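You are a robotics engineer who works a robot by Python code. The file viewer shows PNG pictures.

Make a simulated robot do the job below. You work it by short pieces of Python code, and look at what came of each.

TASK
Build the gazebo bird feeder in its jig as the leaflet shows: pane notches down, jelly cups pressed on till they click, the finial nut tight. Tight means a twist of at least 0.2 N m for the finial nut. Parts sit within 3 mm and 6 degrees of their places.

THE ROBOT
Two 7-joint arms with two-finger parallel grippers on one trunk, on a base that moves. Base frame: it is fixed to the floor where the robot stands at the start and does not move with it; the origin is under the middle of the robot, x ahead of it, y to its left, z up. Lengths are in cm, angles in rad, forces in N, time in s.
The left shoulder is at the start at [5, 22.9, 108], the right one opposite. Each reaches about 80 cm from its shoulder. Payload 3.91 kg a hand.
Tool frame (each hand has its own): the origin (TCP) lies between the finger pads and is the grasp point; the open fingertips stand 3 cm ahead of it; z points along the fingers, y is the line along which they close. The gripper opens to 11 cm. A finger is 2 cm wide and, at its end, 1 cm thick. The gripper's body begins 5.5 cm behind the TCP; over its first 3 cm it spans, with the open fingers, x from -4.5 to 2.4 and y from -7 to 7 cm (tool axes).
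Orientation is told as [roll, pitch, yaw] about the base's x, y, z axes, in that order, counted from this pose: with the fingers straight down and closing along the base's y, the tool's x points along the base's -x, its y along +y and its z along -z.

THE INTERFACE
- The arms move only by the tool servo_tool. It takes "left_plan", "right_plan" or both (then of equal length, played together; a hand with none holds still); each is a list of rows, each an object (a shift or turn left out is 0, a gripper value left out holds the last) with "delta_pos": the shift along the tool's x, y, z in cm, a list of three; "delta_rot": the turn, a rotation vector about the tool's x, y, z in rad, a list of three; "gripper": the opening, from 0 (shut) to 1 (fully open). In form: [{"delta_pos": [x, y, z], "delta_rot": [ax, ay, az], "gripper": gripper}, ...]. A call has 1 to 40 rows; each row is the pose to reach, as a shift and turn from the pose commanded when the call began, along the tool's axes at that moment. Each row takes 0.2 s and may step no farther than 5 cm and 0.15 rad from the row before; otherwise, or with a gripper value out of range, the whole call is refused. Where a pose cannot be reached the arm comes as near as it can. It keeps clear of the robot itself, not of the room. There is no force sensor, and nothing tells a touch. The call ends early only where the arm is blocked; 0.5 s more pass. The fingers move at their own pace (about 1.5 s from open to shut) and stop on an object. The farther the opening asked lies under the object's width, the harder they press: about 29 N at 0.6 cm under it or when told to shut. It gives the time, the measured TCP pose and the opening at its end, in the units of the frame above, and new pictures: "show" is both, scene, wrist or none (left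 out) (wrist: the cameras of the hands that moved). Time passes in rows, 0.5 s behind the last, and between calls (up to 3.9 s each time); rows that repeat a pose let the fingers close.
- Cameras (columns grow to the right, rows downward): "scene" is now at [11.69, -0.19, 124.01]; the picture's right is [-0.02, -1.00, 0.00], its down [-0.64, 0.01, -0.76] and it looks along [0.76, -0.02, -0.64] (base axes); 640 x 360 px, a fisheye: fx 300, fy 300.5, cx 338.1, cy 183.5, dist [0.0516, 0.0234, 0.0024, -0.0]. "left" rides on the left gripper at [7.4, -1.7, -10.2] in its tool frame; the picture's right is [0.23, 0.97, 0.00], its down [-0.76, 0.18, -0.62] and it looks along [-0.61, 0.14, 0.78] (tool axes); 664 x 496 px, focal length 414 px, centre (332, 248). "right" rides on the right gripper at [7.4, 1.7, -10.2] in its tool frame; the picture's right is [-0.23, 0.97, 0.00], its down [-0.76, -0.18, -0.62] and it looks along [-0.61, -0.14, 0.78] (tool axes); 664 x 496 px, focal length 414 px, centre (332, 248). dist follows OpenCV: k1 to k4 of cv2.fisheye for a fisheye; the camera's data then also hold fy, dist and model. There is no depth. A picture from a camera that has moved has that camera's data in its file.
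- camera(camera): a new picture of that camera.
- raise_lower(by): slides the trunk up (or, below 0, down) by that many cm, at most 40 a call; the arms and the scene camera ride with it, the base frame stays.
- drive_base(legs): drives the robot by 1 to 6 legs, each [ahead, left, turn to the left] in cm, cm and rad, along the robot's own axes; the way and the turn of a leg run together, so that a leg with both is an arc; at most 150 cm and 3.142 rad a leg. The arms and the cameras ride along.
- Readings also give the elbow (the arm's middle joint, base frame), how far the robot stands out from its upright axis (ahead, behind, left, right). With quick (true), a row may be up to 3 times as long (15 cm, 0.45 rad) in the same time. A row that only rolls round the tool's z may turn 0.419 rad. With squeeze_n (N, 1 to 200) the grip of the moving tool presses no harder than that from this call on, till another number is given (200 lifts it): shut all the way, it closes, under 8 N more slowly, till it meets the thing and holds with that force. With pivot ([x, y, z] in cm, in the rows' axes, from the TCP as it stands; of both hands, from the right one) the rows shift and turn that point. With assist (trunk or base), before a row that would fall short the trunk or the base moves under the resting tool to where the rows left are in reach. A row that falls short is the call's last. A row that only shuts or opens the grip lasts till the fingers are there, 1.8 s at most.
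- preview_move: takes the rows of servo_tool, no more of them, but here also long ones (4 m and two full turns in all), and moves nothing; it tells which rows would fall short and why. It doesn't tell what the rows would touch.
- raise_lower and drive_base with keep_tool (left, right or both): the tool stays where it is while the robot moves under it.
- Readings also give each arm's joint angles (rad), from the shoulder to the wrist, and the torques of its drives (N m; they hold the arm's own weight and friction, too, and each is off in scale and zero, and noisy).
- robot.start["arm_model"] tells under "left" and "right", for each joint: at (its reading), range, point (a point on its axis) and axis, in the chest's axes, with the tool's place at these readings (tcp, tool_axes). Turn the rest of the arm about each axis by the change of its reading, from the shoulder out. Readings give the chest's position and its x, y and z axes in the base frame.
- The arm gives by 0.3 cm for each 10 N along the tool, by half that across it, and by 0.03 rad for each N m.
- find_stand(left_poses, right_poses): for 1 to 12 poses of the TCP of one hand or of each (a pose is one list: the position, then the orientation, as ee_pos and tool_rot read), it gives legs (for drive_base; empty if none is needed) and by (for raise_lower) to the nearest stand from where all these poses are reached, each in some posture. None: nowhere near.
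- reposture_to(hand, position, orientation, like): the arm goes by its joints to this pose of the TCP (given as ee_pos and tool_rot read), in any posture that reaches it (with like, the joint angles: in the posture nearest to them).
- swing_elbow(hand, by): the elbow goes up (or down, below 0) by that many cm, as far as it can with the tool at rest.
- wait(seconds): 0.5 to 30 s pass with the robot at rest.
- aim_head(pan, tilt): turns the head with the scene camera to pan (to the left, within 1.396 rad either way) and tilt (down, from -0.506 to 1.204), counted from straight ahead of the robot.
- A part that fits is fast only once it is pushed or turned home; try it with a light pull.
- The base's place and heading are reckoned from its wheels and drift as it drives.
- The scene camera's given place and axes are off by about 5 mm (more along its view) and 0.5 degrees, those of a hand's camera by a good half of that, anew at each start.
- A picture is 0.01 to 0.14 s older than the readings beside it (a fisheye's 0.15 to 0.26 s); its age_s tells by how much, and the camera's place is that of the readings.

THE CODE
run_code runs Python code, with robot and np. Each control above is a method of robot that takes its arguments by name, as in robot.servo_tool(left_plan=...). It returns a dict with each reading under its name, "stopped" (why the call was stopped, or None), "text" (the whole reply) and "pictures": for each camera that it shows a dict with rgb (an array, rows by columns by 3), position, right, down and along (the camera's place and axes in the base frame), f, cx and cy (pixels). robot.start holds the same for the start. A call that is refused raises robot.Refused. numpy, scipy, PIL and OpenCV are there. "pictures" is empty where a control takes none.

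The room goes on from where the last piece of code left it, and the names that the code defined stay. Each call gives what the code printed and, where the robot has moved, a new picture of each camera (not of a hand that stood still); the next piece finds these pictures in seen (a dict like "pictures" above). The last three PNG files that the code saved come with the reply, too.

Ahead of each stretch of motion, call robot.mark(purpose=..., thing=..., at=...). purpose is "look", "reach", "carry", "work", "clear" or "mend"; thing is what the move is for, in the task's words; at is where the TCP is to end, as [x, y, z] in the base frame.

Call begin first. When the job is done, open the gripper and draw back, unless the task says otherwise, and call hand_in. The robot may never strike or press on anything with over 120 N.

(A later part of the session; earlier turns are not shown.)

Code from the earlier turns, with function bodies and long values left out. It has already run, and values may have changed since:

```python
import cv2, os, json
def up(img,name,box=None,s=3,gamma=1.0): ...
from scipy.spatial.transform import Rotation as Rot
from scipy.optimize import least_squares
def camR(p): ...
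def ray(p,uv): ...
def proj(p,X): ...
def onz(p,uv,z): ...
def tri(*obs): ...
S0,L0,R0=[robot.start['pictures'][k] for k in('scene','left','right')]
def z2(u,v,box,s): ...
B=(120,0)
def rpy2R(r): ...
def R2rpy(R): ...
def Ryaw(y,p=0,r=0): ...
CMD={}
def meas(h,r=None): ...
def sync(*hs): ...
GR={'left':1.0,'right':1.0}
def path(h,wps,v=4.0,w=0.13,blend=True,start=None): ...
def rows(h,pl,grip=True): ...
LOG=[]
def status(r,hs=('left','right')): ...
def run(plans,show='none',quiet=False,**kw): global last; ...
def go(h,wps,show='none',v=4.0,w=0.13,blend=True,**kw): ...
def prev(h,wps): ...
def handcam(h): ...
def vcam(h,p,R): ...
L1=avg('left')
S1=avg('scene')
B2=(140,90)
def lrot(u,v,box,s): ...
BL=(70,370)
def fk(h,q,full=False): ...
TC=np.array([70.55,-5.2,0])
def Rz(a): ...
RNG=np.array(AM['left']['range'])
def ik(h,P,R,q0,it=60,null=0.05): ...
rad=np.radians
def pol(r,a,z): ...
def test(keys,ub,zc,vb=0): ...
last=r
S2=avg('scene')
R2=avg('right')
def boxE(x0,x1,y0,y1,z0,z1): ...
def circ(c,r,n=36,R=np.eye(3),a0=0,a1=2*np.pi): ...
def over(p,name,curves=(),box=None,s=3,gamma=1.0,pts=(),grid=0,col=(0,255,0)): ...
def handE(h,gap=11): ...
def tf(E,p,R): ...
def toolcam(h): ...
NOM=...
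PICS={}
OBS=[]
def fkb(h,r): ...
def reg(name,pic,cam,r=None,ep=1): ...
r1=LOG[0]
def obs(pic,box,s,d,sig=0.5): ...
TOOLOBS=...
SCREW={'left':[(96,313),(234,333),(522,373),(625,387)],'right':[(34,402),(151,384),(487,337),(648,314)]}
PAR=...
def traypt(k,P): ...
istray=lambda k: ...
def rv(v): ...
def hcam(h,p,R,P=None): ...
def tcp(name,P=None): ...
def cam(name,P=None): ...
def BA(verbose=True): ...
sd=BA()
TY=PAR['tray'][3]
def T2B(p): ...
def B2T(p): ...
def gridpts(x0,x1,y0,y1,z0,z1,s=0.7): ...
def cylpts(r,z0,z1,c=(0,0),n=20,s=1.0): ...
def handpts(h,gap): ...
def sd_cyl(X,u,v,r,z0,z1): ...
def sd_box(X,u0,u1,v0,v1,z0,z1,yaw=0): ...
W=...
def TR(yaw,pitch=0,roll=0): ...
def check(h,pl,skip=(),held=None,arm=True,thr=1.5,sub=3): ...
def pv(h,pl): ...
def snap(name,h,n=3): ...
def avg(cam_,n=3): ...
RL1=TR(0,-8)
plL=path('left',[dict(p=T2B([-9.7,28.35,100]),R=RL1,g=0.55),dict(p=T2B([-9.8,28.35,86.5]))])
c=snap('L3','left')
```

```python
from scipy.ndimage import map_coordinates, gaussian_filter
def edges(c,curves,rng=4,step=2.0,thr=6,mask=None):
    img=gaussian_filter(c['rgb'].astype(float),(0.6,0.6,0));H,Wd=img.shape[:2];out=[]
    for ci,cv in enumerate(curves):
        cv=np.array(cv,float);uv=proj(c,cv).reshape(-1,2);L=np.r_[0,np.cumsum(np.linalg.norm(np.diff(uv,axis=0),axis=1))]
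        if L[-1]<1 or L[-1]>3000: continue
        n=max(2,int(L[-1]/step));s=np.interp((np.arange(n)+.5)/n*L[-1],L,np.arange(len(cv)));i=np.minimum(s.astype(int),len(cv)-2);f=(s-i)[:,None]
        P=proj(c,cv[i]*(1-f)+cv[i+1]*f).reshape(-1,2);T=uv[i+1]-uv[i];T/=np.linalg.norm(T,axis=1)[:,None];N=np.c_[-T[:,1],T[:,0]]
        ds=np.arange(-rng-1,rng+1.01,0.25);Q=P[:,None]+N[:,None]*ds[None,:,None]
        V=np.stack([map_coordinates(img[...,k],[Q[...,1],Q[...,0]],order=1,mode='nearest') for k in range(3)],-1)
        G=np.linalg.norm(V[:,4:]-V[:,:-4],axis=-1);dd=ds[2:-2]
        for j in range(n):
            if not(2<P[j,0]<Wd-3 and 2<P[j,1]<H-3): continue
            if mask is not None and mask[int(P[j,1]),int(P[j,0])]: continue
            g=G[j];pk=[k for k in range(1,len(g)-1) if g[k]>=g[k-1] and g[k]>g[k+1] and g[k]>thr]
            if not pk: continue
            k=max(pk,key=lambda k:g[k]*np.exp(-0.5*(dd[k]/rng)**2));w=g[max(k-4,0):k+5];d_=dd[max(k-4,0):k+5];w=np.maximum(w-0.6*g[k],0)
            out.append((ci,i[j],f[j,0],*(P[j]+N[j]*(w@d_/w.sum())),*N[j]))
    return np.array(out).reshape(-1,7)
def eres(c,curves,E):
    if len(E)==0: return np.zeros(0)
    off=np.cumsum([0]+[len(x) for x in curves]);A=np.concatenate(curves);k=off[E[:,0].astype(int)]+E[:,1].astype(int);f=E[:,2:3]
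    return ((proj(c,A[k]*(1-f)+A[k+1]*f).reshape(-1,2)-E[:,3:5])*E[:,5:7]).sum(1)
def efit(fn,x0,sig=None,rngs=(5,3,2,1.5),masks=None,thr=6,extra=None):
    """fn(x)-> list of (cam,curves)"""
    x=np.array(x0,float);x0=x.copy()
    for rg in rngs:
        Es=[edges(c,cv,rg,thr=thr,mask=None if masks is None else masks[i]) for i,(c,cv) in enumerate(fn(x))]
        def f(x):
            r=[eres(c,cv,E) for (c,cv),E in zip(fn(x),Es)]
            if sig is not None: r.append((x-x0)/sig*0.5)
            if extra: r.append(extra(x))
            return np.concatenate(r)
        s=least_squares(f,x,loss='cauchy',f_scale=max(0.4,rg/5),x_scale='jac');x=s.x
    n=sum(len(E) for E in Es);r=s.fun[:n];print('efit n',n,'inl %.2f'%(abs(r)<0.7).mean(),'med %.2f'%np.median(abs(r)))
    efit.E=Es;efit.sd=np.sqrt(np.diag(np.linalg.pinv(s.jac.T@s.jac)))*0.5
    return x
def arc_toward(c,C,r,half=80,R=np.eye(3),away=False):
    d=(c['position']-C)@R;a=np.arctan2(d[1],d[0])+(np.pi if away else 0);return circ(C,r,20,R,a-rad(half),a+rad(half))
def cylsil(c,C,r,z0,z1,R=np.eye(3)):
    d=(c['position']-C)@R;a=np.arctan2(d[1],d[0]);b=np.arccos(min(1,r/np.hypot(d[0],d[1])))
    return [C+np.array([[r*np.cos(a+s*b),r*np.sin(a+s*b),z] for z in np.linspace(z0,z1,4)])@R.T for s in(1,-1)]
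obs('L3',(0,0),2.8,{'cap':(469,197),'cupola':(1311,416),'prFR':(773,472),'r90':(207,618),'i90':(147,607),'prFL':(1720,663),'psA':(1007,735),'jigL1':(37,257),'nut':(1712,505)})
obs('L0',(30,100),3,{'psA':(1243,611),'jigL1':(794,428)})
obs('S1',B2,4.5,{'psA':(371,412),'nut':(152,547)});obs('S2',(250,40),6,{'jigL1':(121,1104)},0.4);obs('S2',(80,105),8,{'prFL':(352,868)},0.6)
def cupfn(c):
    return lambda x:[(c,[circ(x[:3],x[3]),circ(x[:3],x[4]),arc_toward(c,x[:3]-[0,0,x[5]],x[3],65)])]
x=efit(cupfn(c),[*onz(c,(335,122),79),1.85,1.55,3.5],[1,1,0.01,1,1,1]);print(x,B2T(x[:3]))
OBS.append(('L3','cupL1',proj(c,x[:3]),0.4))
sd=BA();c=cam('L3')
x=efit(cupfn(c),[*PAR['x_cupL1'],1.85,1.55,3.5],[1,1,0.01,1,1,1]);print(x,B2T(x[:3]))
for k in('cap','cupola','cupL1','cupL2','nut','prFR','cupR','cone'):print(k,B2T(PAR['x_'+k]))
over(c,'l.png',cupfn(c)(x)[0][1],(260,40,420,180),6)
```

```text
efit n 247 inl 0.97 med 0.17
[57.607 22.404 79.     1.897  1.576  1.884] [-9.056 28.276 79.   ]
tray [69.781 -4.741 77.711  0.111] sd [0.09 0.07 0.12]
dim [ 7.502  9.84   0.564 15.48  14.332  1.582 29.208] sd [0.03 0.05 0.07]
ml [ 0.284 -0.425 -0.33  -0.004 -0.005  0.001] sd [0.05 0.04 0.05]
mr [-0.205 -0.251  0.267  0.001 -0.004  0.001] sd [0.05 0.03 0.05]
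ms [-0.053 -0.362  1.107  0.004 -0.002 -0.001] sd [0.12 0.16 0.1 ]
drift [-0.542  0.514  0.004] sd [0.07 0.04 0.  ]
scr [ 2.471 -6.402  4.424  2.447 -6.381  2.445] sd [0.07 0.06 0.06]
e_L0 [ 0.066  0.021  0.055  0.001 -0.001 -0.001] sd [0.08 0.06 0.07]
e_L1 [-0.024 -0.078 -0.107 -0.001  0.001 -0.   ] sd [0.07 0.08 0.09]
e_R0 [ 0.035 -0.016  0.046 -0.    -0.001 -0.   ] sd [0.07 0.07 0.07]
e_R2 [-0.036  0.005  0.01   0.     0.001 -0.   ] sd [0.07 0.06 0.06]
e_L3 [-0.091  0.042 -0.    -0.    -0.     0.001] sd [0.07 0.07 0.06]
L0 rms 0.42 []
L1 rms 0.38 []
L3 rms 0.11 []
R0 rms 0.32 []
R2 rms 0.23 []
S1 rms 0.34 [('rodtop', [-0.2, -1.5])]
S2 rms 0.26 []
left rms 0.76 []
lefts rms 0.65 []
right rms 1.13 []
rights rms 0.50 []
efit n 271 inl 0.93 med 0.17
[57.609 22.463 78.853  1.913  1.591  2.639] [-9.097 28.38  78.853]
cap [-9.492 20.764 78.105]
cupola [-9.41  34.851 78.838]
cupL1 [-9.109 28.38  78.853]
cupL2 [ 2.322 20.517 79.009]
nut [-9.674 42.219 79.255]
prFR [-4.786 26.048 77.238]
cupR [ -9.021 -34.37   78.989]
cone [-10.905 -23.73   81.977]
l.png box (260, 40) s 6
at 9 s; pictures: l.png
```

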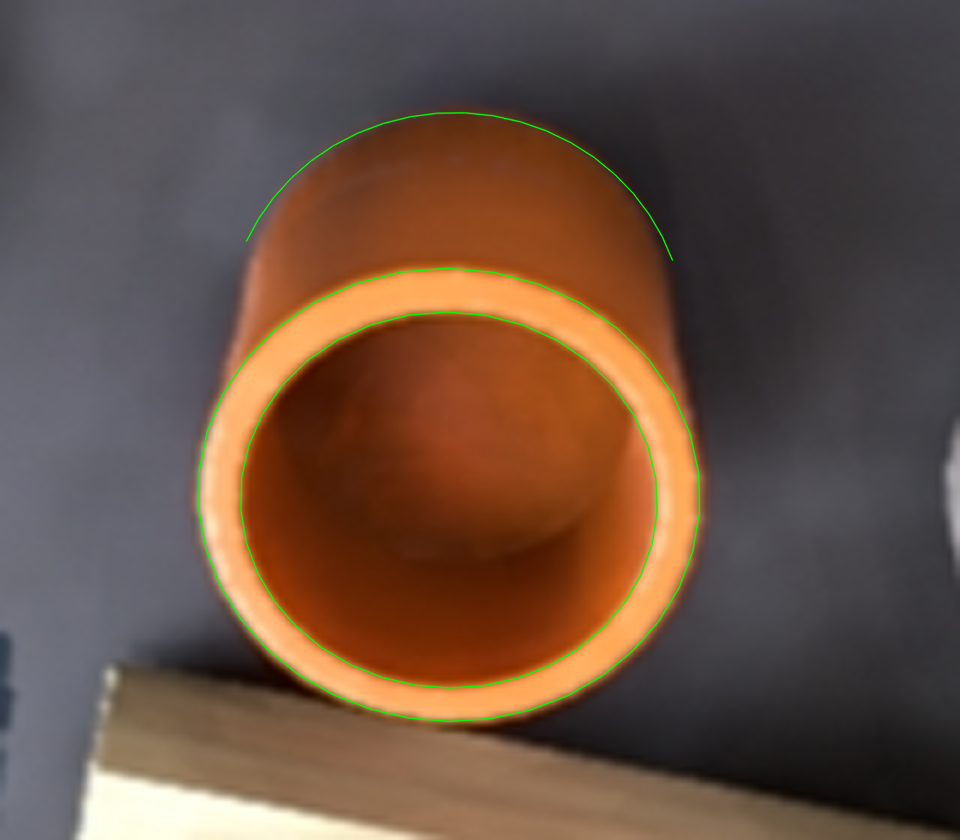

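```python
def grip(h,g,n=1,**kw):
    p,R=CMD[h];return run({h:[(p,R,g)]*n},**kw)
W['table']=('b',-16.3,32,-51,52,70,75.8);W['cupL1']=('c',-9.1,28.38,1.9,75,78.9)
pg=T2B([-9.1-0.25,28.33,79.6])
pl=path('left',[dict(p=pg+[0,0,3.5],g=0.45,v=2.5),dict(p=pg,v=1.8)])
check('left',pl)
robot.mark(purpose='reach',thing='jelly cup',at=pg.round(1).tolist())
run({'left':pl});grip('left',0.0)
```

```text
left 5 rows; near: [(('fing', 'cupL1'), (0.53, 4)), (('fing', 'cupola'), (0.54, 4)), (('fing', 'table'), (0.69, 4)), (('fing', 'cap'), (0.77, 4))] joint margin 0.22 [ 1.16  1.22 -1.72  2.18 -2.14  1.16 -2.05]
t 11.0 stopped: None chest [26.3, -9.62, 113.79]
  left [57.31 22.61 80.14] [ 0.023 -0.139  0.101] gap 4.92 err [-0.05  0.22  0.54] [ 0.023  0.003 -0.008]
     q [1.293, 1.225, -1.831, 2.203, -2.117, 1.173, -2.037] tau [6.86, 0.47, 7.86, 0.67, -0.45, 0.53, 0.31]
t 12.0 stopped: None chest [26.35, -9.52, 113.91]
  left [57.49 22.34 79.85] [ 0.    -0.137  0.112] gap 0.0 err [ 0.13 -0.05  0.25] [-0.     0.003  0.   ]
     q [1.279, 1.227, -1.831, 2.194, -2.115, 1.143, -2.037] tau [5.16, -0.11, 6.19, 1.18, -0.25, -0.01, 0.3]
at 12 s; pictures: scene, left
```

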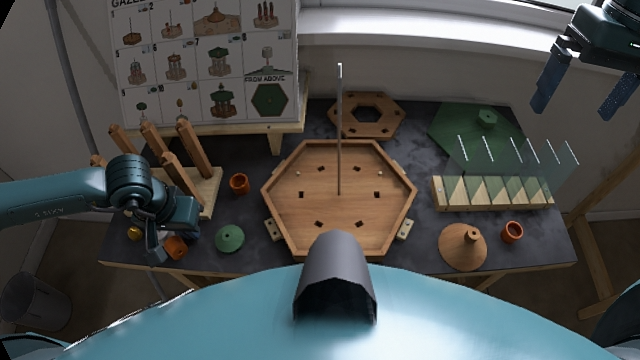

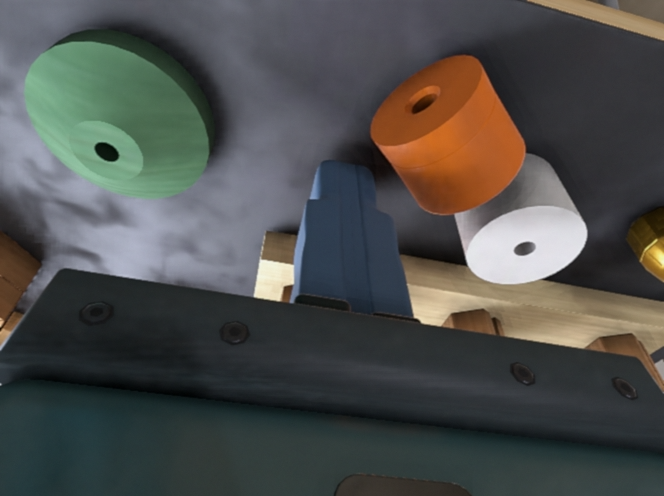

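```python
print(LOG[-2]['text'])
c=snap('L4','left');S3=avg('scene');reg('S3',S3,'scene');s3=cam('S3')
over(c,'l.png',[circ(PAR['x_cupola'],2.1),circ(PAR['x_cupL1'],1.9),circ(PAR['x_cupL1']-[0,0,3],1.9)],(200,0,664,330),3.5,1,pts=[PAR['x_'+k] for k in('cap','cupola','prFR','nut')],grid=20)
over(s3,'a.png',[circ(PAR['x_cupL1'],1.9)],(100,170,260,280),10,0.7,grid=10,pts=[PAR['x_'+k] for k in('cap','nut')])
print(onz(c,(524,248),78.84),PAR['x_cupola'],onz(c,(106,152),78.1),PAR['x_cap'])
```

```text
time: 11.0
left_ee_pos: [57.31, 22.61, 80.14]
left_tool_rot: [0.023, -0.139, 0.101]
left_finger_gap: 4.92
left_joint angles: [1.293, 1.225, -1.831, 2.203, -2.117, 1.173, -2.037]
left_joint torques: [6.86, 0.47, 7.86, 0.67, -0.45, 0.53, 0.31]
left_elbow: [36.9, 43.73, 110.35]
right_ee_pos: [66.83, -35.5, 109.2]
right_tool_rot: [0.0, 0.001, 0.115]
right_finger_gap: 11.0
right_joint angles: [-0.295, 2.225, 0.476, 2.011, -0.96, 1.405, -2.499]
right_joint torques: [9.31, 4.69, 3.89, -3.57, 0.14, 0.14, -0.13]
right_elbow: [44.13, -54.63, 131.99]
left joints allow a turn about the tool's z of: [1.047, -5.061]
trunk travel left (down, up): [-36.0, 14.3]
robot x, y, heading: [26.16, -9.24, 0.114]
stands out: [42.0, 29.5, 57.9, 54.4]
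chest position: [26.3, -9.62, 113.79]
chest axes: [[0.9935, 0.114, 0.0], [-0.114, 0.9935, -0.0002], [0.0, 0.0002, 1.0]]
head pan, tilt: [-0.002, 0.949]
L4 {'cam': [-9.28, 28.56, 79.66], 'meas': [-9.23, 28.27, 79.85], 'fk': [-9.39, 28.34, 79.63], 'cmd': [-9.35, 28.33, 79.6]} {'cam': [0.0021, 0.0016, 0.0016], 'meas': [-0.0003, 0.0026, 0.0003], 'fk': [0.0005, 0.0032, -0.0007]}
l.png box (200, 0) s 3.5
a.png box (100, 170) s 10
[56.548 29.032 78.84 ] [56.585 28.859 78.838] [58.121 14.791 78.1  ] [58.057 14.849 78.105]
at 12 s; pictures: l.png, a.png
```

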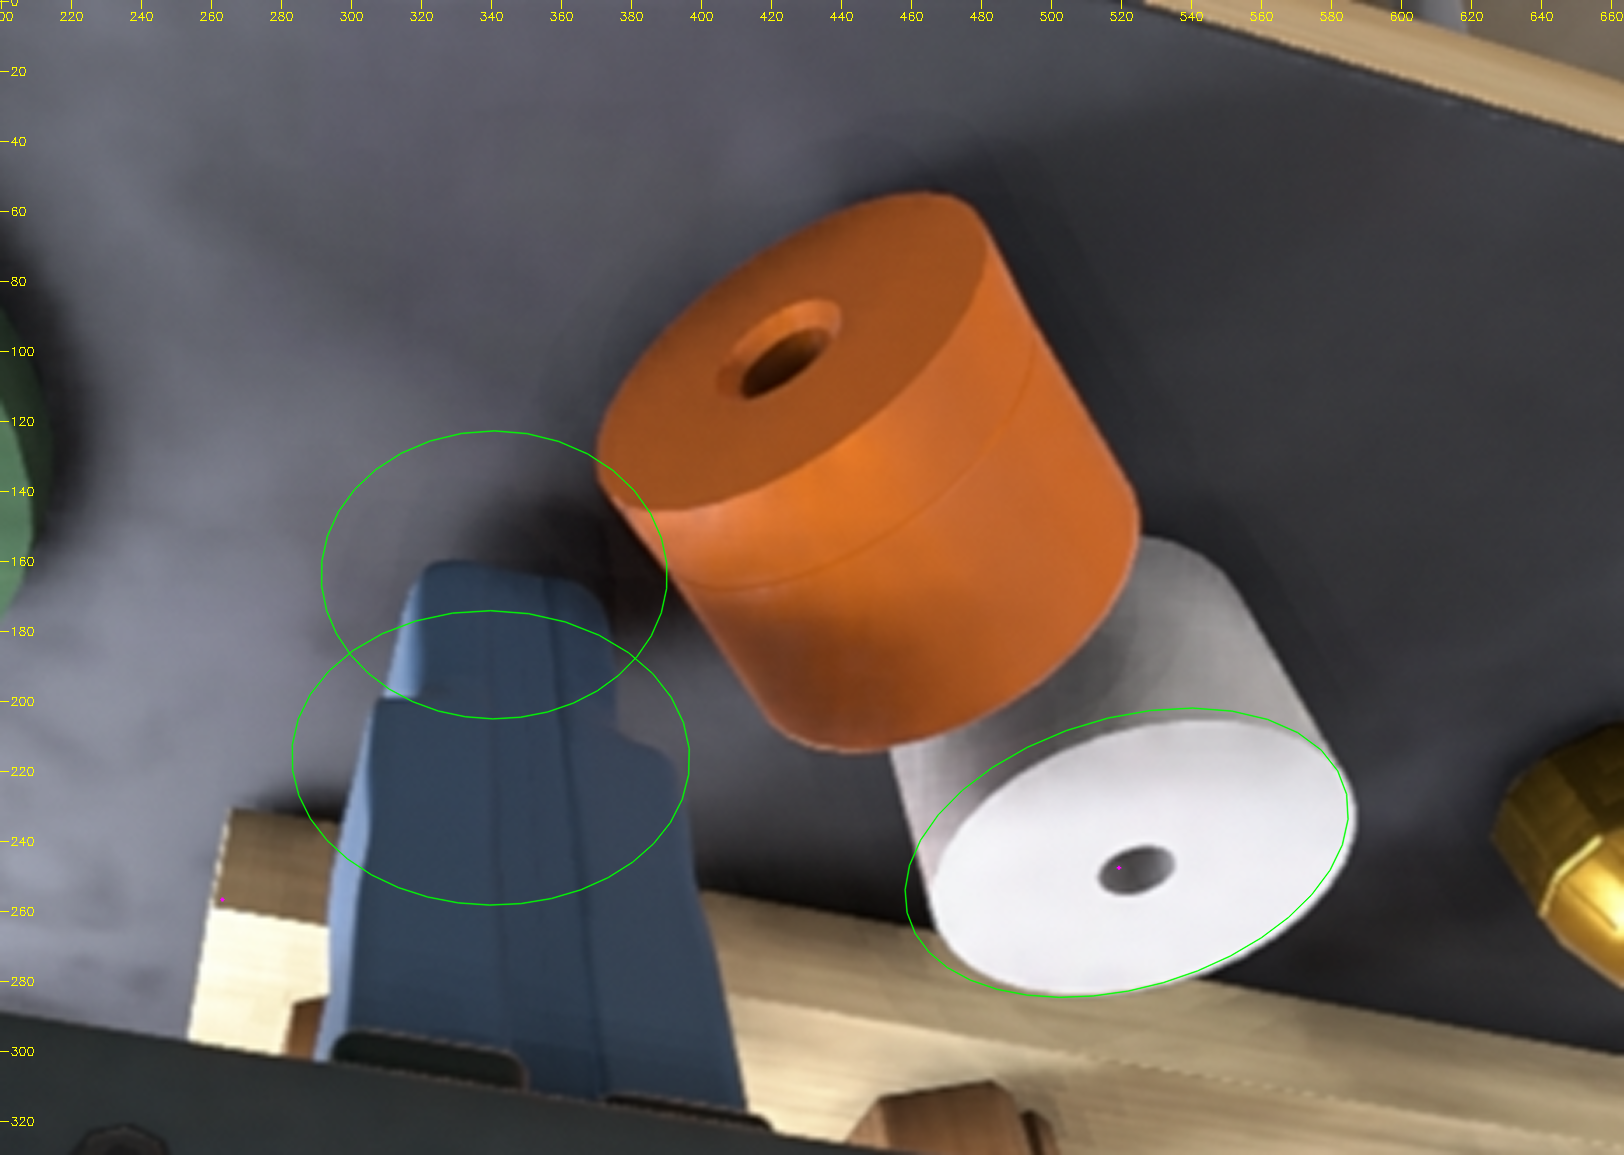

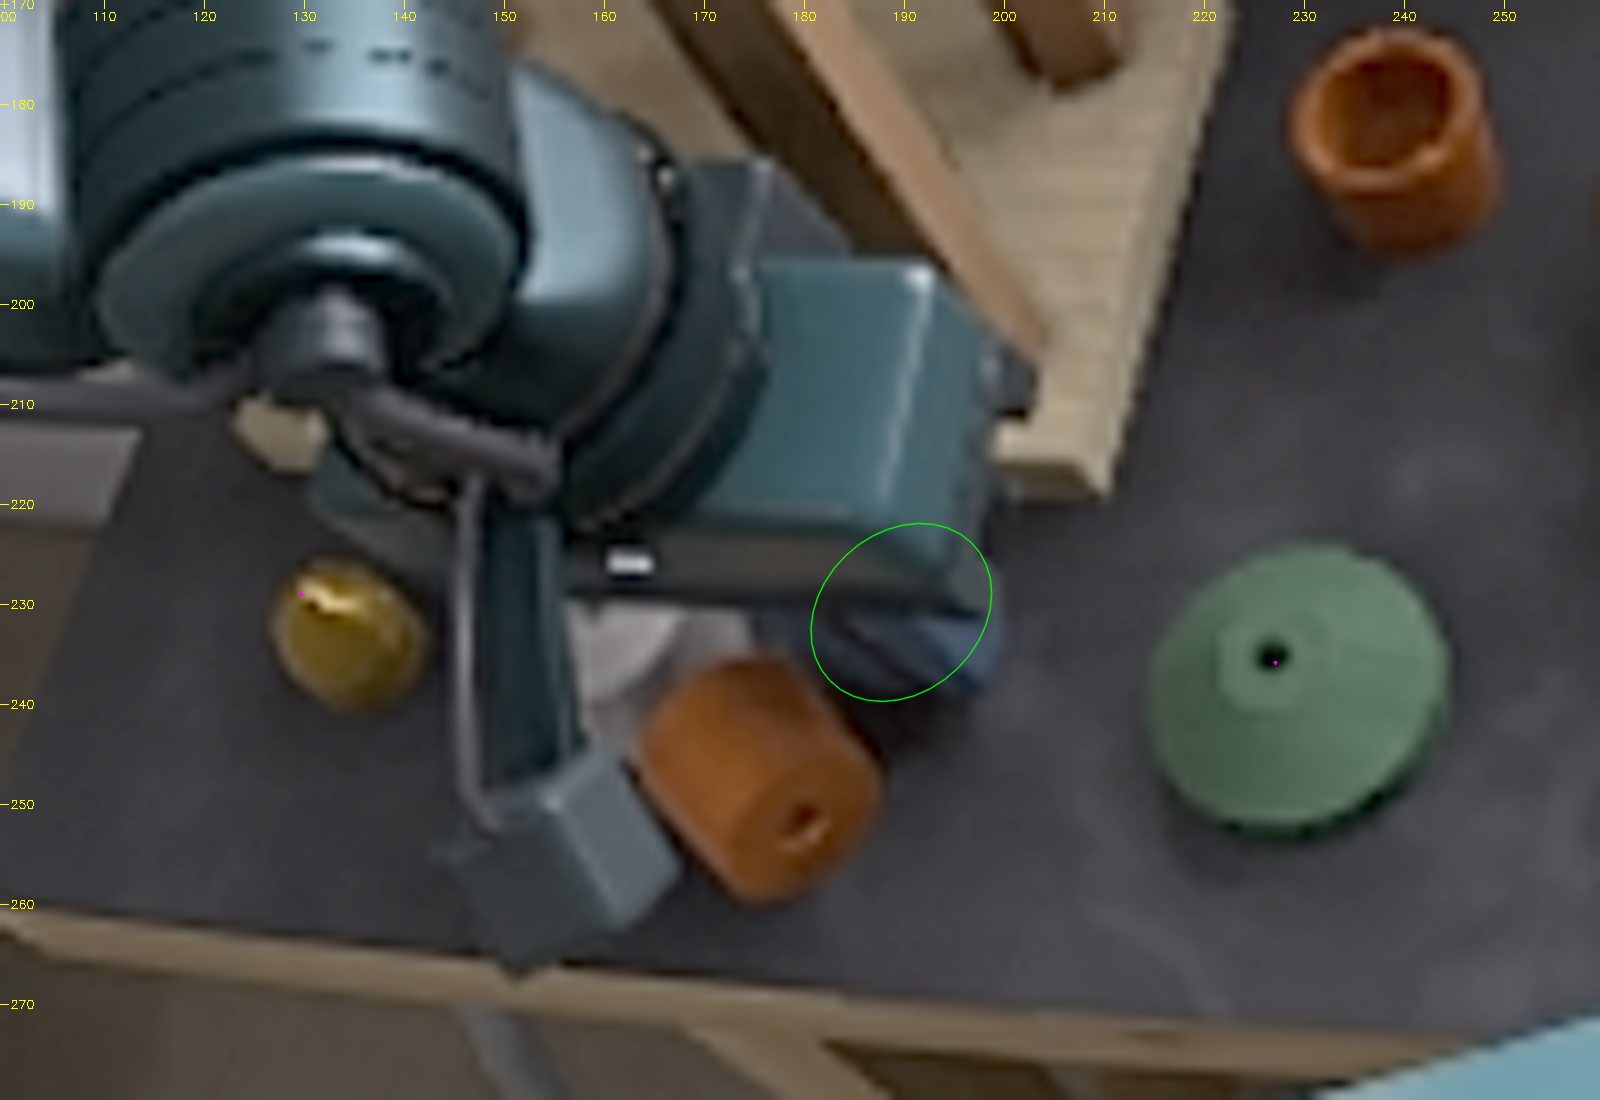

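```python
ra,rb=LOG[-2],LOG[-1]
for r_ in LOG[-3:]:
    p,R=fkb('left',r_);print(B2T(p),R2rpy(R),r_['time'])
q=np.array(rb['left_joint angles']);p,R,pts,ax=fk('left',q,True)
J=np.r_[np.cross(ax,(p-pts)/100).T,ax.T];dt=np.array(ra['left_joint torques'])-rb['left_joint torques']
print('wrench by arm',np.linalg.lstsq(J.T,dt,rcond=None)[0])
print([(B2T(p).round(2).tolist(),round(g,3)) for p,R,g in pl])
def lyR(a): return Rz(PAR['tray'][3]+a)@rv([0,np.pi/2,0])   # cup z axis along heading a
def lyfn(x):
    C=T2B(x[:3]);R=lyR(x[3]);o=[]
    for cc in(c,s3):
        o.append((cc,[circ(C,1.9,36,R),arc_toward(cc,C+R[:,2]*x[4],1.9,70,R)]+cylsil(cc,C,1.9,0,x[4],R)+([circ(C,x[5],24,R)] if cc is c else [])))
    return o
X=tri((c,(422,99.5)),(s3,(180,252)));print(B2T(X[0]),X[1])
xl=efit(lyfn,[*B2T(X[0]),0.7,3.1,0.5],rngs=(9,6,3,2));print(xl)
over(c,'l.png',lyfn(xl)[0][1],(340,30,600,300),4);over(s3,'a.png',lyfn(xl)[1][1],(140,210,220,280),10,0.7)
```

```text
[-9.863 28.55  86.617] [ 0.002 -0.142  0.111] 9.4
[-9.385 28.415 79.978] [ 0.023 -0.138  0.101] 11.0
[-9.39  28.342 79.628] [ 0.001 -0.137  0.111] 12.0
wrench by arm [2.495 1.132 5.612 0.31  0.631 0.089]
[([-9.7, 28.38, 85.47], 0.49), ([-9.42, 28.34, 83.47], 0.45), ([-9.35, 28.33, 81.84], 0.45), ([-9.35, 28.33, 80.35], 0.45), ([-9.35, 28.33, 79.6], 0.45)]
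[-13.333  29.717  78.014] [[-0.3, 2.4], [0.0, 0.4]]
efit n 381 inl 0.73 med 0.26
[-12.907  30.018  76.916   0.876   3.315   0.608]
l.png box (340, 30) s 4
a.png box (140, 210) s 10
at 12 s; pictures: l.png, a.png
```

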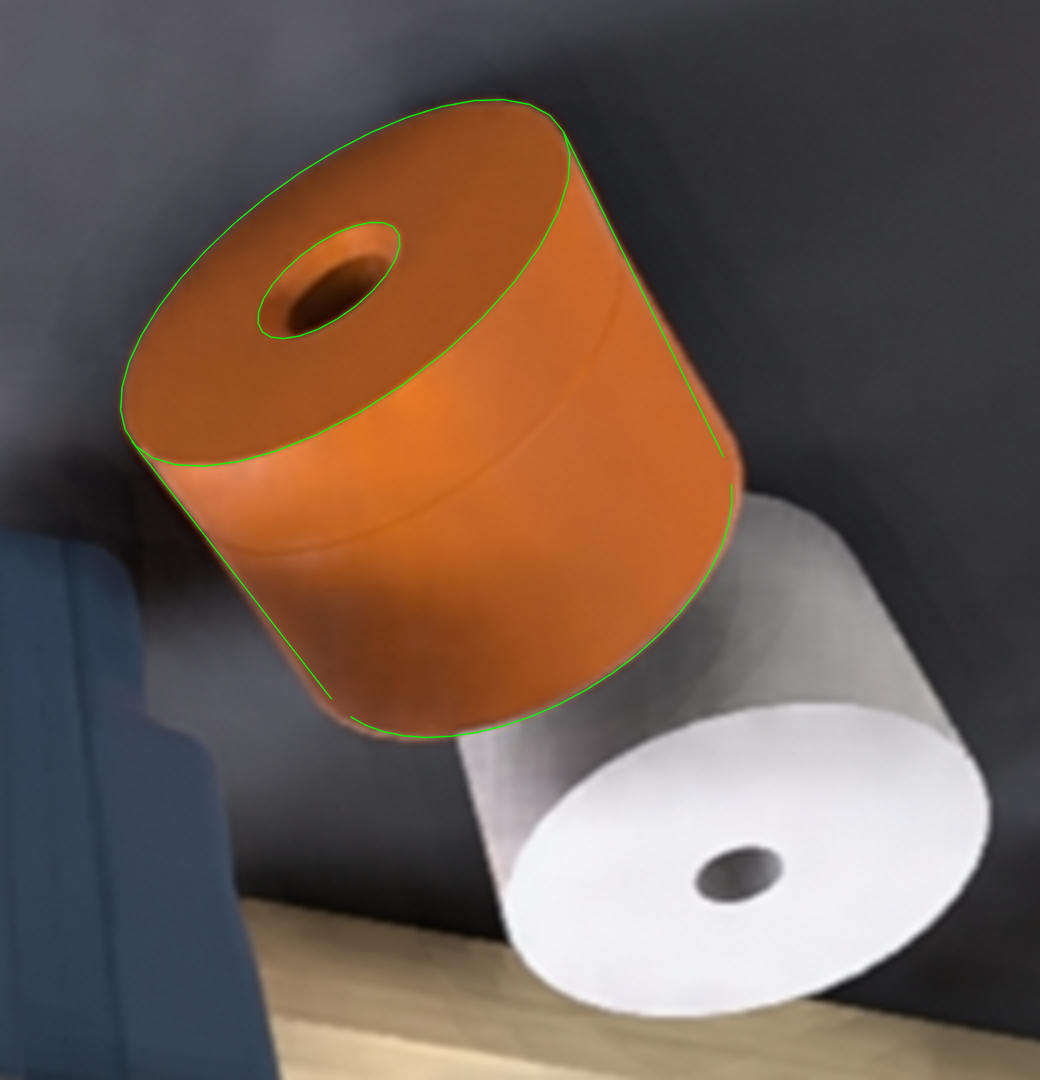

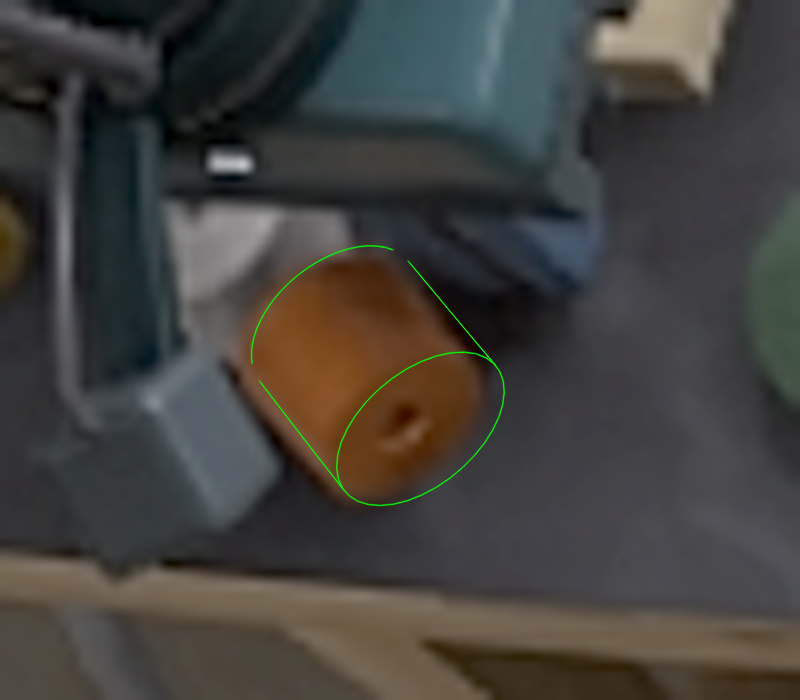

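```python
def lyR(a,el=0): return Rz(PAR['tray'][3]+a)@rv([0,np.pi/2-el,0])
def cupcurves(cc,C,R,rb,rt,H,top=False,bottom=True):
    T=C+R[:,2]*H;o=[]
    o+=[circ(C,rb,36,R)] if bottom else [arc_toward(cc,C,rb,65,R)]
    o+=[circ(T,rt,36,R),circ(T,rt-0.32,36,R)] if top else [arc_toward(cc,T,rt,70,R)]
    a=cylsil(cc,C,rb,0,0,R);b=cylsil(cc,T,rt,0,0,R);return o+[np.linspace(a[i][0],b[i][0],4) for i in(0,1)]
def lyfn(x):
    el=np.arctan((1.9-x[4])/x[5]);C=T2B(x[:3]);R=lyR(x[3],el)
    return [(c,cupcurves(c,C,R,x[4],1.9,x[5]))]
xl=efit(lyfn,[-13.2,29.8,77.4,0.87,1.8,3.1],rngs=(9,6,3,2));print(xl,efit.sd)
over(c,'l.png',lyfn(xl)[0][1],(340,30,600,300),3);over(s3,'a.png',cupcurves(s3,T2B(xl[:3]),lyR(xl[3],0.04),xl[4],1.9,xl[5]),(140,210,220,280),8,0.7)
del W['cupL1']
G0=np.r_[xl[:2]+1.75*np.array([np.cos(xl[3]),np.sin(xl[3])]),77.6];yl=np.degrees(xl[3])
def tcp_for(G,R,d=1.8): return T2B(G)-R[:,2]*d
Rp=TR(yl,10)
for yaw,pt in[(0,-77),(-25,-77),(-25,-60),(20,-77),(-40,-60)]:
    Re=TR(yaw,pt);Ge=[-12.2,28.4,77.6]
    pl=path('left',[dict(p=CMD['left'][0]+[0,0,5]),dict(p=tcp_for(G0+[0,0,4],Rp),R=Rp,g=0.6),dict(p=tcp_for(np.array(Ge)+[0,0,4],Re),R=Re),dict(p=tcp_for(Ge,Re))])
    print(yaw,pt);check('left',pl,thr=1);pv('left',pl)
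```

```text
efit n 304 inl 0.80 med 0.28
[-13.02   29.939  77.177   0.877   1.868   3.195] [0.015 0.01  0.032 0.002 0.004 0.016]
l.png box (340, 30) s 3
a.png box (140, 210) s 8
0 -77
row 15 ik err 6.96 [ 0.87  1.44 -1.69  2.51 -2.86  1.19 -1.18]
row 16 ik err 18.13 [ 0.77  1.43 -1.7   2.51 -2.86  1.25 -1.13]
row 17 ik err 29.56 [ 0.72  1.42 -1.75  2.51 -2.86  1.34 -1.1 ]
row 18 ik err 41.02 [ 0.71  1.41 -1.86  2.51 -2.86  1.47 -1.09]
row 19 ik err 51.90 [ 0.79  1.39 -2.05  2.51 -2.86  1.62 -1.1 ]
row 20 ik err 60.69 [ 1.03  1.33 -2.4   2.51 -2.86  1.81 -1.11]
row 21 ik err 35.73 [ 1.37  0.9  -2.57  2.51 -2.86  1.94 -0.76]
row 22 ik err 27.51 [ 1.45  0.28 -2.57  2.43 -2.86  2.01 -0.15]
row 23 ik err 39.19 [ 1.44 -0.01 -2.57  2.42 -2.86  2.01  0.16]
left 24 rows; near: [(('fing', 'cap'), (0.46, 23)), (('fing', 'table'), (0.56, 23)), (('fing', 'cupola'), (0.63, 23)), (('bump', 'postFR'), (0.95, 4))] joint margin 0.00 [ 1.44 -0.01 -2.57  2.42 -2.86  2.01  0.16]
left hand would fall short: row 16, 17, 18, 19, 20, 21, 22, 23, 24 (row 16: joint 4, 5 at its end (1 is at the shoulder); short by 0.2 cm and 0.087 rad; another posture of the arm reaches the last pose; with assist the robot looks for a place from which the rows are in reach)
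-25 -77
row 16 ik err 6.43 [ 0.88  1.6  -1.71  2.48 -2.86  0.79 -1.34]
row 17 ik err 17.07 [ 0.9   1.61 -1.81  2.51 -2.86  0.77 -1.26]
row 18 ik err 28.17 [ 0.94  1.62 -1.93  2.51 -2.86  0.79 -1.17]
row 19 ik err 40.73 [ 0.97  1.64 -2.07  2.51 -2.86  0.87 -1.09]
row 20 ik err 55.17 [ 0.98  1.65 -2.2   2.51 -2.86  1.01 -1.05]
row 21 ik err 71.98 [ 0.94  1.69 -2.32  2.51 -2.86  1.21 -1.05]
row 22 ik err 91.86 [ 0.78  1.77 -2.34  2.51 -2.86  1.47 -1.13]
row 23 ik err 113.13 [ 0.35  1.83 -2.12  2.51 -2.86  1.86 -1.25]
row 24 ik err 109.13 [-0.09  1.98 -1.57  2.51 -2.86  1.71 -1.42]
row 25 ik err 107.91 [-0.48  1.66 -1.3   2.51 -2.86  2.01 -1.2 ]
left 26 rows; near: [(('fing', 'cupola'), (0.25, 25)), (('fing', 'table'), (0.56, 25)), (('bump', 'postFR'), (0.96, 4))] joint margin 0.00 [-0.48  1.66 -1.3   2.51 -2.86  2.01 -1.2 ]
every row is in reach
-25 -60
row 17 ik err 7.62 [ 0.9   1.62 -1.75  2.48 -2.86  0.7  -1.55]
row 18 ik err 16.53 [ 1.03  1.64 -1.94  2.49 -2.86  0.65 -1.5 ]
row 19 ik err 24.51 [ 1.27  1.68 -2.23  2.51 -2.86  0.62 -1.48]
row 20 ik err 17.89 [ 1.86  1.84 -2.57  2.45 -2.86  0.44 -1.72]
row 21 ik err 18.02 [ 2.01  2.18 -2.57  2.41 -2.86  0.25 -2.61]
row 22 ik err 23.29 [ 2.04  2.23 -2.57  2.35 -2.86  0.16 -2.74]
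row 23 ik err 27.43 [ 2.06  2.26 -2.57  2.32 -2.86  0.14 -2.79]
left 24 rows; near: [(('fing', 'cupola'), (0.23, 23)), (('fing', 'table'), (0.33, 23)), (('bump', 'postFR'), (0.95, 4))] joint margin 0.00 [ 2.06  2.26 -2.57  2.32 -2.86  0.14 -2.79]
every row is in reach
20 -77
row 15 ik err 7.75 [ 0.97  1.26 -1.82  2.51 -2.86  1.53 -1.01]
row 16 ik err 16.03 [ 1.15  1.18 -2.12  2.51 -2.86  1.64 -0.9 ]
row 17 ik err 9.86 [ 1.52  0.83 -2.57  2.51 -2.86  1.79 -0.5 ]
row 18 ik err 9.06 [ 1.53  0.58 -2.57  2.48 -2.86  1.94 -0.27]
row 19 ik err 14.26 [ 1.49  0.41 -2.57  2.44 -2.86  2.01 -0.14]
row 20 ik err 22.24 [ 1.43  0.27 -2.57  2.41 -2.86  2.01 -0.05]
row 21 ik err 24.94 [ 1.35  0.21 -2.57  2.31 -2.86  2.01 -0.03]
row 22 ik err 23.51 [ 1.3   0.22 -2.57  2.23 -2.86  2.01 -0.03]
left 23 rows; near: [(('fing', 'cap'), (0.16, 22)), (('fing', 'table'), (0.56, 22)), (('bump', 'postFR'), (0.95, 4))] joint margin 0.00 [ 1.3   0.22 -2.57  2.23 -2.86  2.01 -0.03]
left hand would fall short: row 16, 17, 18, 19, 20, 21, 22, 23 (row 16: joint 4, 5 at its end (1 is at the shoulder); short by 0.2 cm and 0.087 rad; another posture of the arm reaches the last pose; with assist the robot looks for a place from which the rows are in reach)
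-40 -60
row 19 ik err 3.66 [ 1.09  1.7  -1.93  2.39 -2.86  0.38 -1.83]
row 20 ik err 1.95 [ 1.6   1.77 -2.43  2.37 -2.86  0.29 -2.07]
row 21 ik err 0.98 [ 1.74  1.83 -2.57  2.33 -2.86  0.19 -2.28]
row 22 ik err 4.52 [ 1.78  1.86 -2.57  2.3  -2.86  0.07 -2.41]
row 23 ik err 6.80 [ 1.79  1.86 -2.57  2.25 -2.78 -0.04 -2.62]
row 24 ik err 16.01 [ 1.86  1.85 -2.57  2.2  -2.55 -0.13 -2.92]
row 25 ik err 18.58 [ 1.86  1.83 -2.57  2.19 -2.4  -0.18 -3.  ]
left 26 rows; near: [(('fing', 'cupola'), (-0.11, 25)), (('fing', 'table'), (0.33, 25)), (('bump', 'postFR'), (0.96, 4))] joint margin 0.00 [ 1.86  1.83 -2.57  2.19 -2.4  -0.18 -3.  ]
left hand would fall short: row 23, 24, 25, 26 (row 23: joint 3, 5 at its end (1 is at the shoulder); short by 0.3 cm and 0.07 rad; another posture of the arm reaches the last pose; with assist the robot looks for a place from which the rows are in reach)
at 12 s; pictures: scene, l.png, a.png
```

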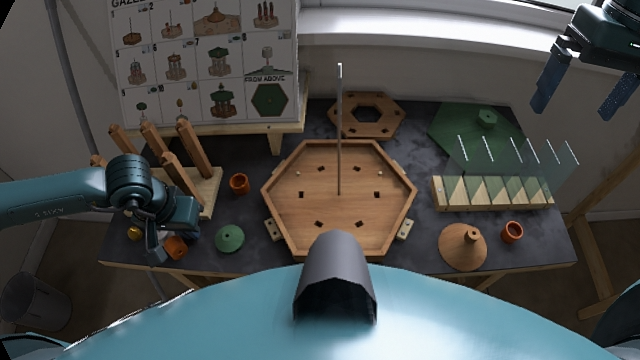

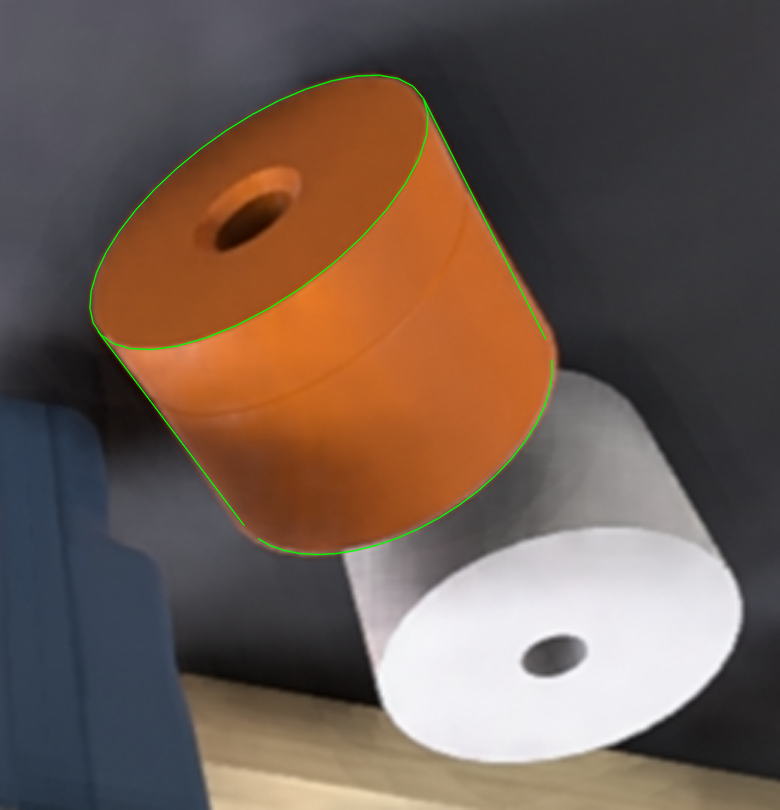

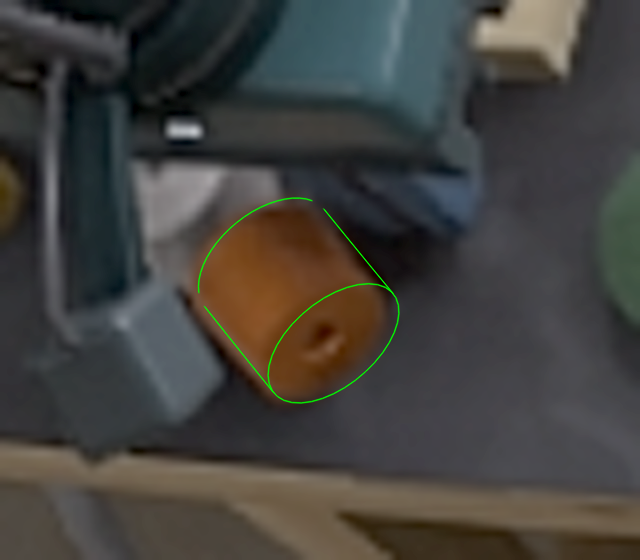

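```python
def ikpath(h,poses,q=None,null=0.05):
    q=np.array(last[h+'_joint angles'] if q is None else q);C=np.array(last['chest axes']).T;ch=np.array(last['chest position']);mm=9;em=0
    for p,R,*_ in poses:
        q,e=ik(h,C.T@(p-ch),C.T@R,q,it=12,null=null);mm=min(mm,np.minimum(q-RNG[:,0],RNG[:,1]-q).min());em=max(em,e)
    return round(em,2),round(mm,2),q.round(2)
for Ge in([-5.5,7,79.6],[-4,3,79.6],[-6,-2,79.6]):
  for yaw,pt in[(-30,-70),(-45,-70),(-45,-60),(-60,-60),(-30,-55)]:
    Re=TR(yaw,pt)
    pl=path('left',[dict(p=CMD['left'][0]+[0,0,5]),dict(p=tcp_for(G0+[0,0,4],Rp),R=Rp,g=0.6),dict(p=tcp_for(np.array(Ge)+[0,0,4],Re),R=Re),dict(p=tcp_for(Ge,Re))],v=5,w=0.2)
    print(Ge,yaw,pt,ikpath('left',pl))
```

```text
[-5.5, 7, 79.6] -30 -70 (np.float64(29.65), np.float64(0.0), array([-0.39,  0.32, -0.43,  2.17, -2.86,  0.46, -3.  ]))
[-5.5, 7, 79.6] -45 -70 (np.float64(8.49), np.float64(0.0), array([-0.11,  0.73, -0.69,  2.11, -2.86,  0.31, -2.95]))
[-5.5, 7, 79.6] -45 -60 (np.float64(4.46), np.float64(0.0), array([ 0.06,  0.78, -0.81,  2.18, -2.86,  0.57, -2.8 ]))
[-5.5, 7, 79.6] -60 -60 (np.float64(0.0), np.float64(0.13), array([ 0.68,  1.  , -1.43,  2.09, -2.7 ,  0.26, -2.7 ]))
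[-5.5, 7, 79.6] -30 -55 (np.float64(18.17), np.float64(0.0), array([ 0.23,  0.76, -1.06,  2.29, -2.86,  0.97, -2.28]))
[-4, 3, 79.6] -30 -70 (np.float64(42.26), np.float64(0.0), array([ 0.89,  0.72, -1.91,  2.33, -2.86,  1.22, -1.54]))
[-4, 3, 79.6] -45 -70 (np.float64(9.48), np.float64(0.0), array([-0.04,  0.57, -0.72,  2.06, -2.86,  0.4 , -3.  ]))
[-4, 3, 79.6] -45 -60 (np.float64(5.32), np.float64(0.0), array([ 0.12,  0.63, -0.85,  2.12, -2.86,  0.66, -2.84]))
[-4, 3, 79.6] -60 -60 (np.float64(0.0), np.float64(0.13), array([ 0.7 ,  0.86, -1.43,  2.04, -2.73,  0.35, -2.66]))
[-4, 3, 79.6] -30 -55 (np.float64(20.84), np.float64(0.0), array([ 0.94,  0.68, -1.78,  2.22, -2.86,  1.13, -1.71]))
[-6, -2, 79.6] -30 -70 (np.float64(17.26), np.float64(0.0), array([ 1.69, -0.4 , -2.57,  2.09, -2.86,  1.6 , -0.23]))
[-6, -2, 79.6] -45 -70 (np.float64(15.17), np.float64(0.0), array([-0.11,  0.38, -0.73,  2.06, -2.86,  0.49, -3.  ]))
[-6, -2, 79.6] -45 -60 (np.float64(11.85), np.float64(0.0), array([ 0.01,  0.41, -0.81,  2.12, -2.86,  0.78, -2.95]))
[-6, -2, 79.6] -60 -60 (np.float64(0.0), np.float64(0.0), array([ 0.6 ,  0.72, -1.36,  2.05, -2.86,  0.5 , -2.62]))
[-6, -2, 79.6] -30 -55 (np.float64(12.84), np.float64(0.0), array([ 1.65, -0.03, -2.54,  2.15, -2.86,  1.31, -0.73]))
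at 12 s; pictures: none, as the robot has not moved
```

```python
def ikpath(h,poses,q=None,null=0.05):
    q=np.array(last[h+'_joint angles'] if q is None else q);C=np.array(last['chest axes']).T;ch=np.array(last['chest position']);mm=9;em=0
    for p,R,*_ in poses:
        q,e=ik(h,C.T@(p-ch),C.T@R,q,it=12,null=null);mm=min(mm,np.minimum(q-RNG[:,0],RNG[:,1]-q).min());em=max(em,e)
    return 'err %.2f marg %.2f'%(em,mm),q.round(2)
for k in(0,60,120,180,240,300): W['jig%d'%k]=('b',13.5,15.4,-2.2,2.2,75,77.3,rad(k))
W['floor']=('c',0,0,13,75,77.7);W['cupola']=('c',-9.45,35.0,2.0,75,78.85)
for k in(60,180,300): W['peg%d'%k]=('c',*pol(9.85,k,0)[:2],0.45,77,78.7)
Ge=[-6.3,0.5,79.75];Re=TR(-70,-58)
pl=path('left',[dict(p=CMD['left'][0]+[0,0,5]),dict(p=tcp_for(G0+[0,0,4],Rp),R=Rp,g=0.6),dict(p=tcp_for(G0,Rp)),dict(p=tcp_for(G0+[0,0,6],Rp)),dict(p=tcp_for(np.array(Ge)+[0,0,4],Re),R=Re),dict(p=tcp_for(Ge,Re))])
check('left',pl,thr=1.5);pv('left',pl)
ph=tcp_for(G0+[0,0,4.2],Rp)
pl=path('left',[dict(p=CMD['left'][0]+[0,0,4.6],v=1.5),dict(p=ph+[0,0,0.8],R=Rp,g=0.72),dict(p=ph,v=1)])
pl=[(p,R,0.0 if i<4 else 0.72) for i,(p,R,g) in enumerate(pl)]
robot.mark(purpose='mend',thing='tipped jelly cup',at=ph.round(1).tolist())
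run({'left':pl});c=snap('L5','left')
def lyfn(x): return [(c,cupcurves(c,T2B(x[:3]),lyR(x[3],0.02),x[4],x[4]+0.05,x[5]))]
over(c,'l.png',lyfn(xl)[0][1],(100,0,600,330),3,pts=[PAR['x_'+k] for k in('cap','cupola','prFR','nut')])
```

```text
left 31 rows; near: [(('fing', 'peg180'), (0.08, 30)), (('fing', 'floor'), (0.57, 30)), (('bump', 'postFR'), (0.95, 4)), (('fing', 'rim3'), (1.01, 30)), (('body', 'postFR'), (1.02, 7)), (('cam', 'table'), (1.13, 30)), (('fing', 'table'), (1.35, 0))] joint margin 0.12 [ 0.98  0.82 -1.72  2.03 -2.61  0.28 -2.69]
every row is in reach
t 14.7 stopped: None chest [26.36, -9.53, 113.91]
  left [54.62 25.32 83.57] [0.004 0.172 0.991] gap 7.91 err [-0.06  0.02 -0.  ] [0.004 0.002 0.003]
     q [1.302, 1.368, -1.688, 2.119, -1.642, 1.269, -1.527] tau [4.35, 0.12, 6.61, 0.46, -0.09, 0.01, 0.25]
L5 {'cam': [-11.71, 31.62, 83.74], 'meas': [-11.75, 31.55, 83.57], 'fk': [-11.67, 31.57, 83.64], 'cmd': [-11.7, 31.52, 83.57]} {'cam': [0.003, 0.0019, 0.0033], 'meas': [0.0043, 0.0019, 0.0031], 'fk': [0.0028, 0.0024, 0.003]}
l.png box (100, 0) s 3
at 15 s; pictures: scene, left, l.png
```

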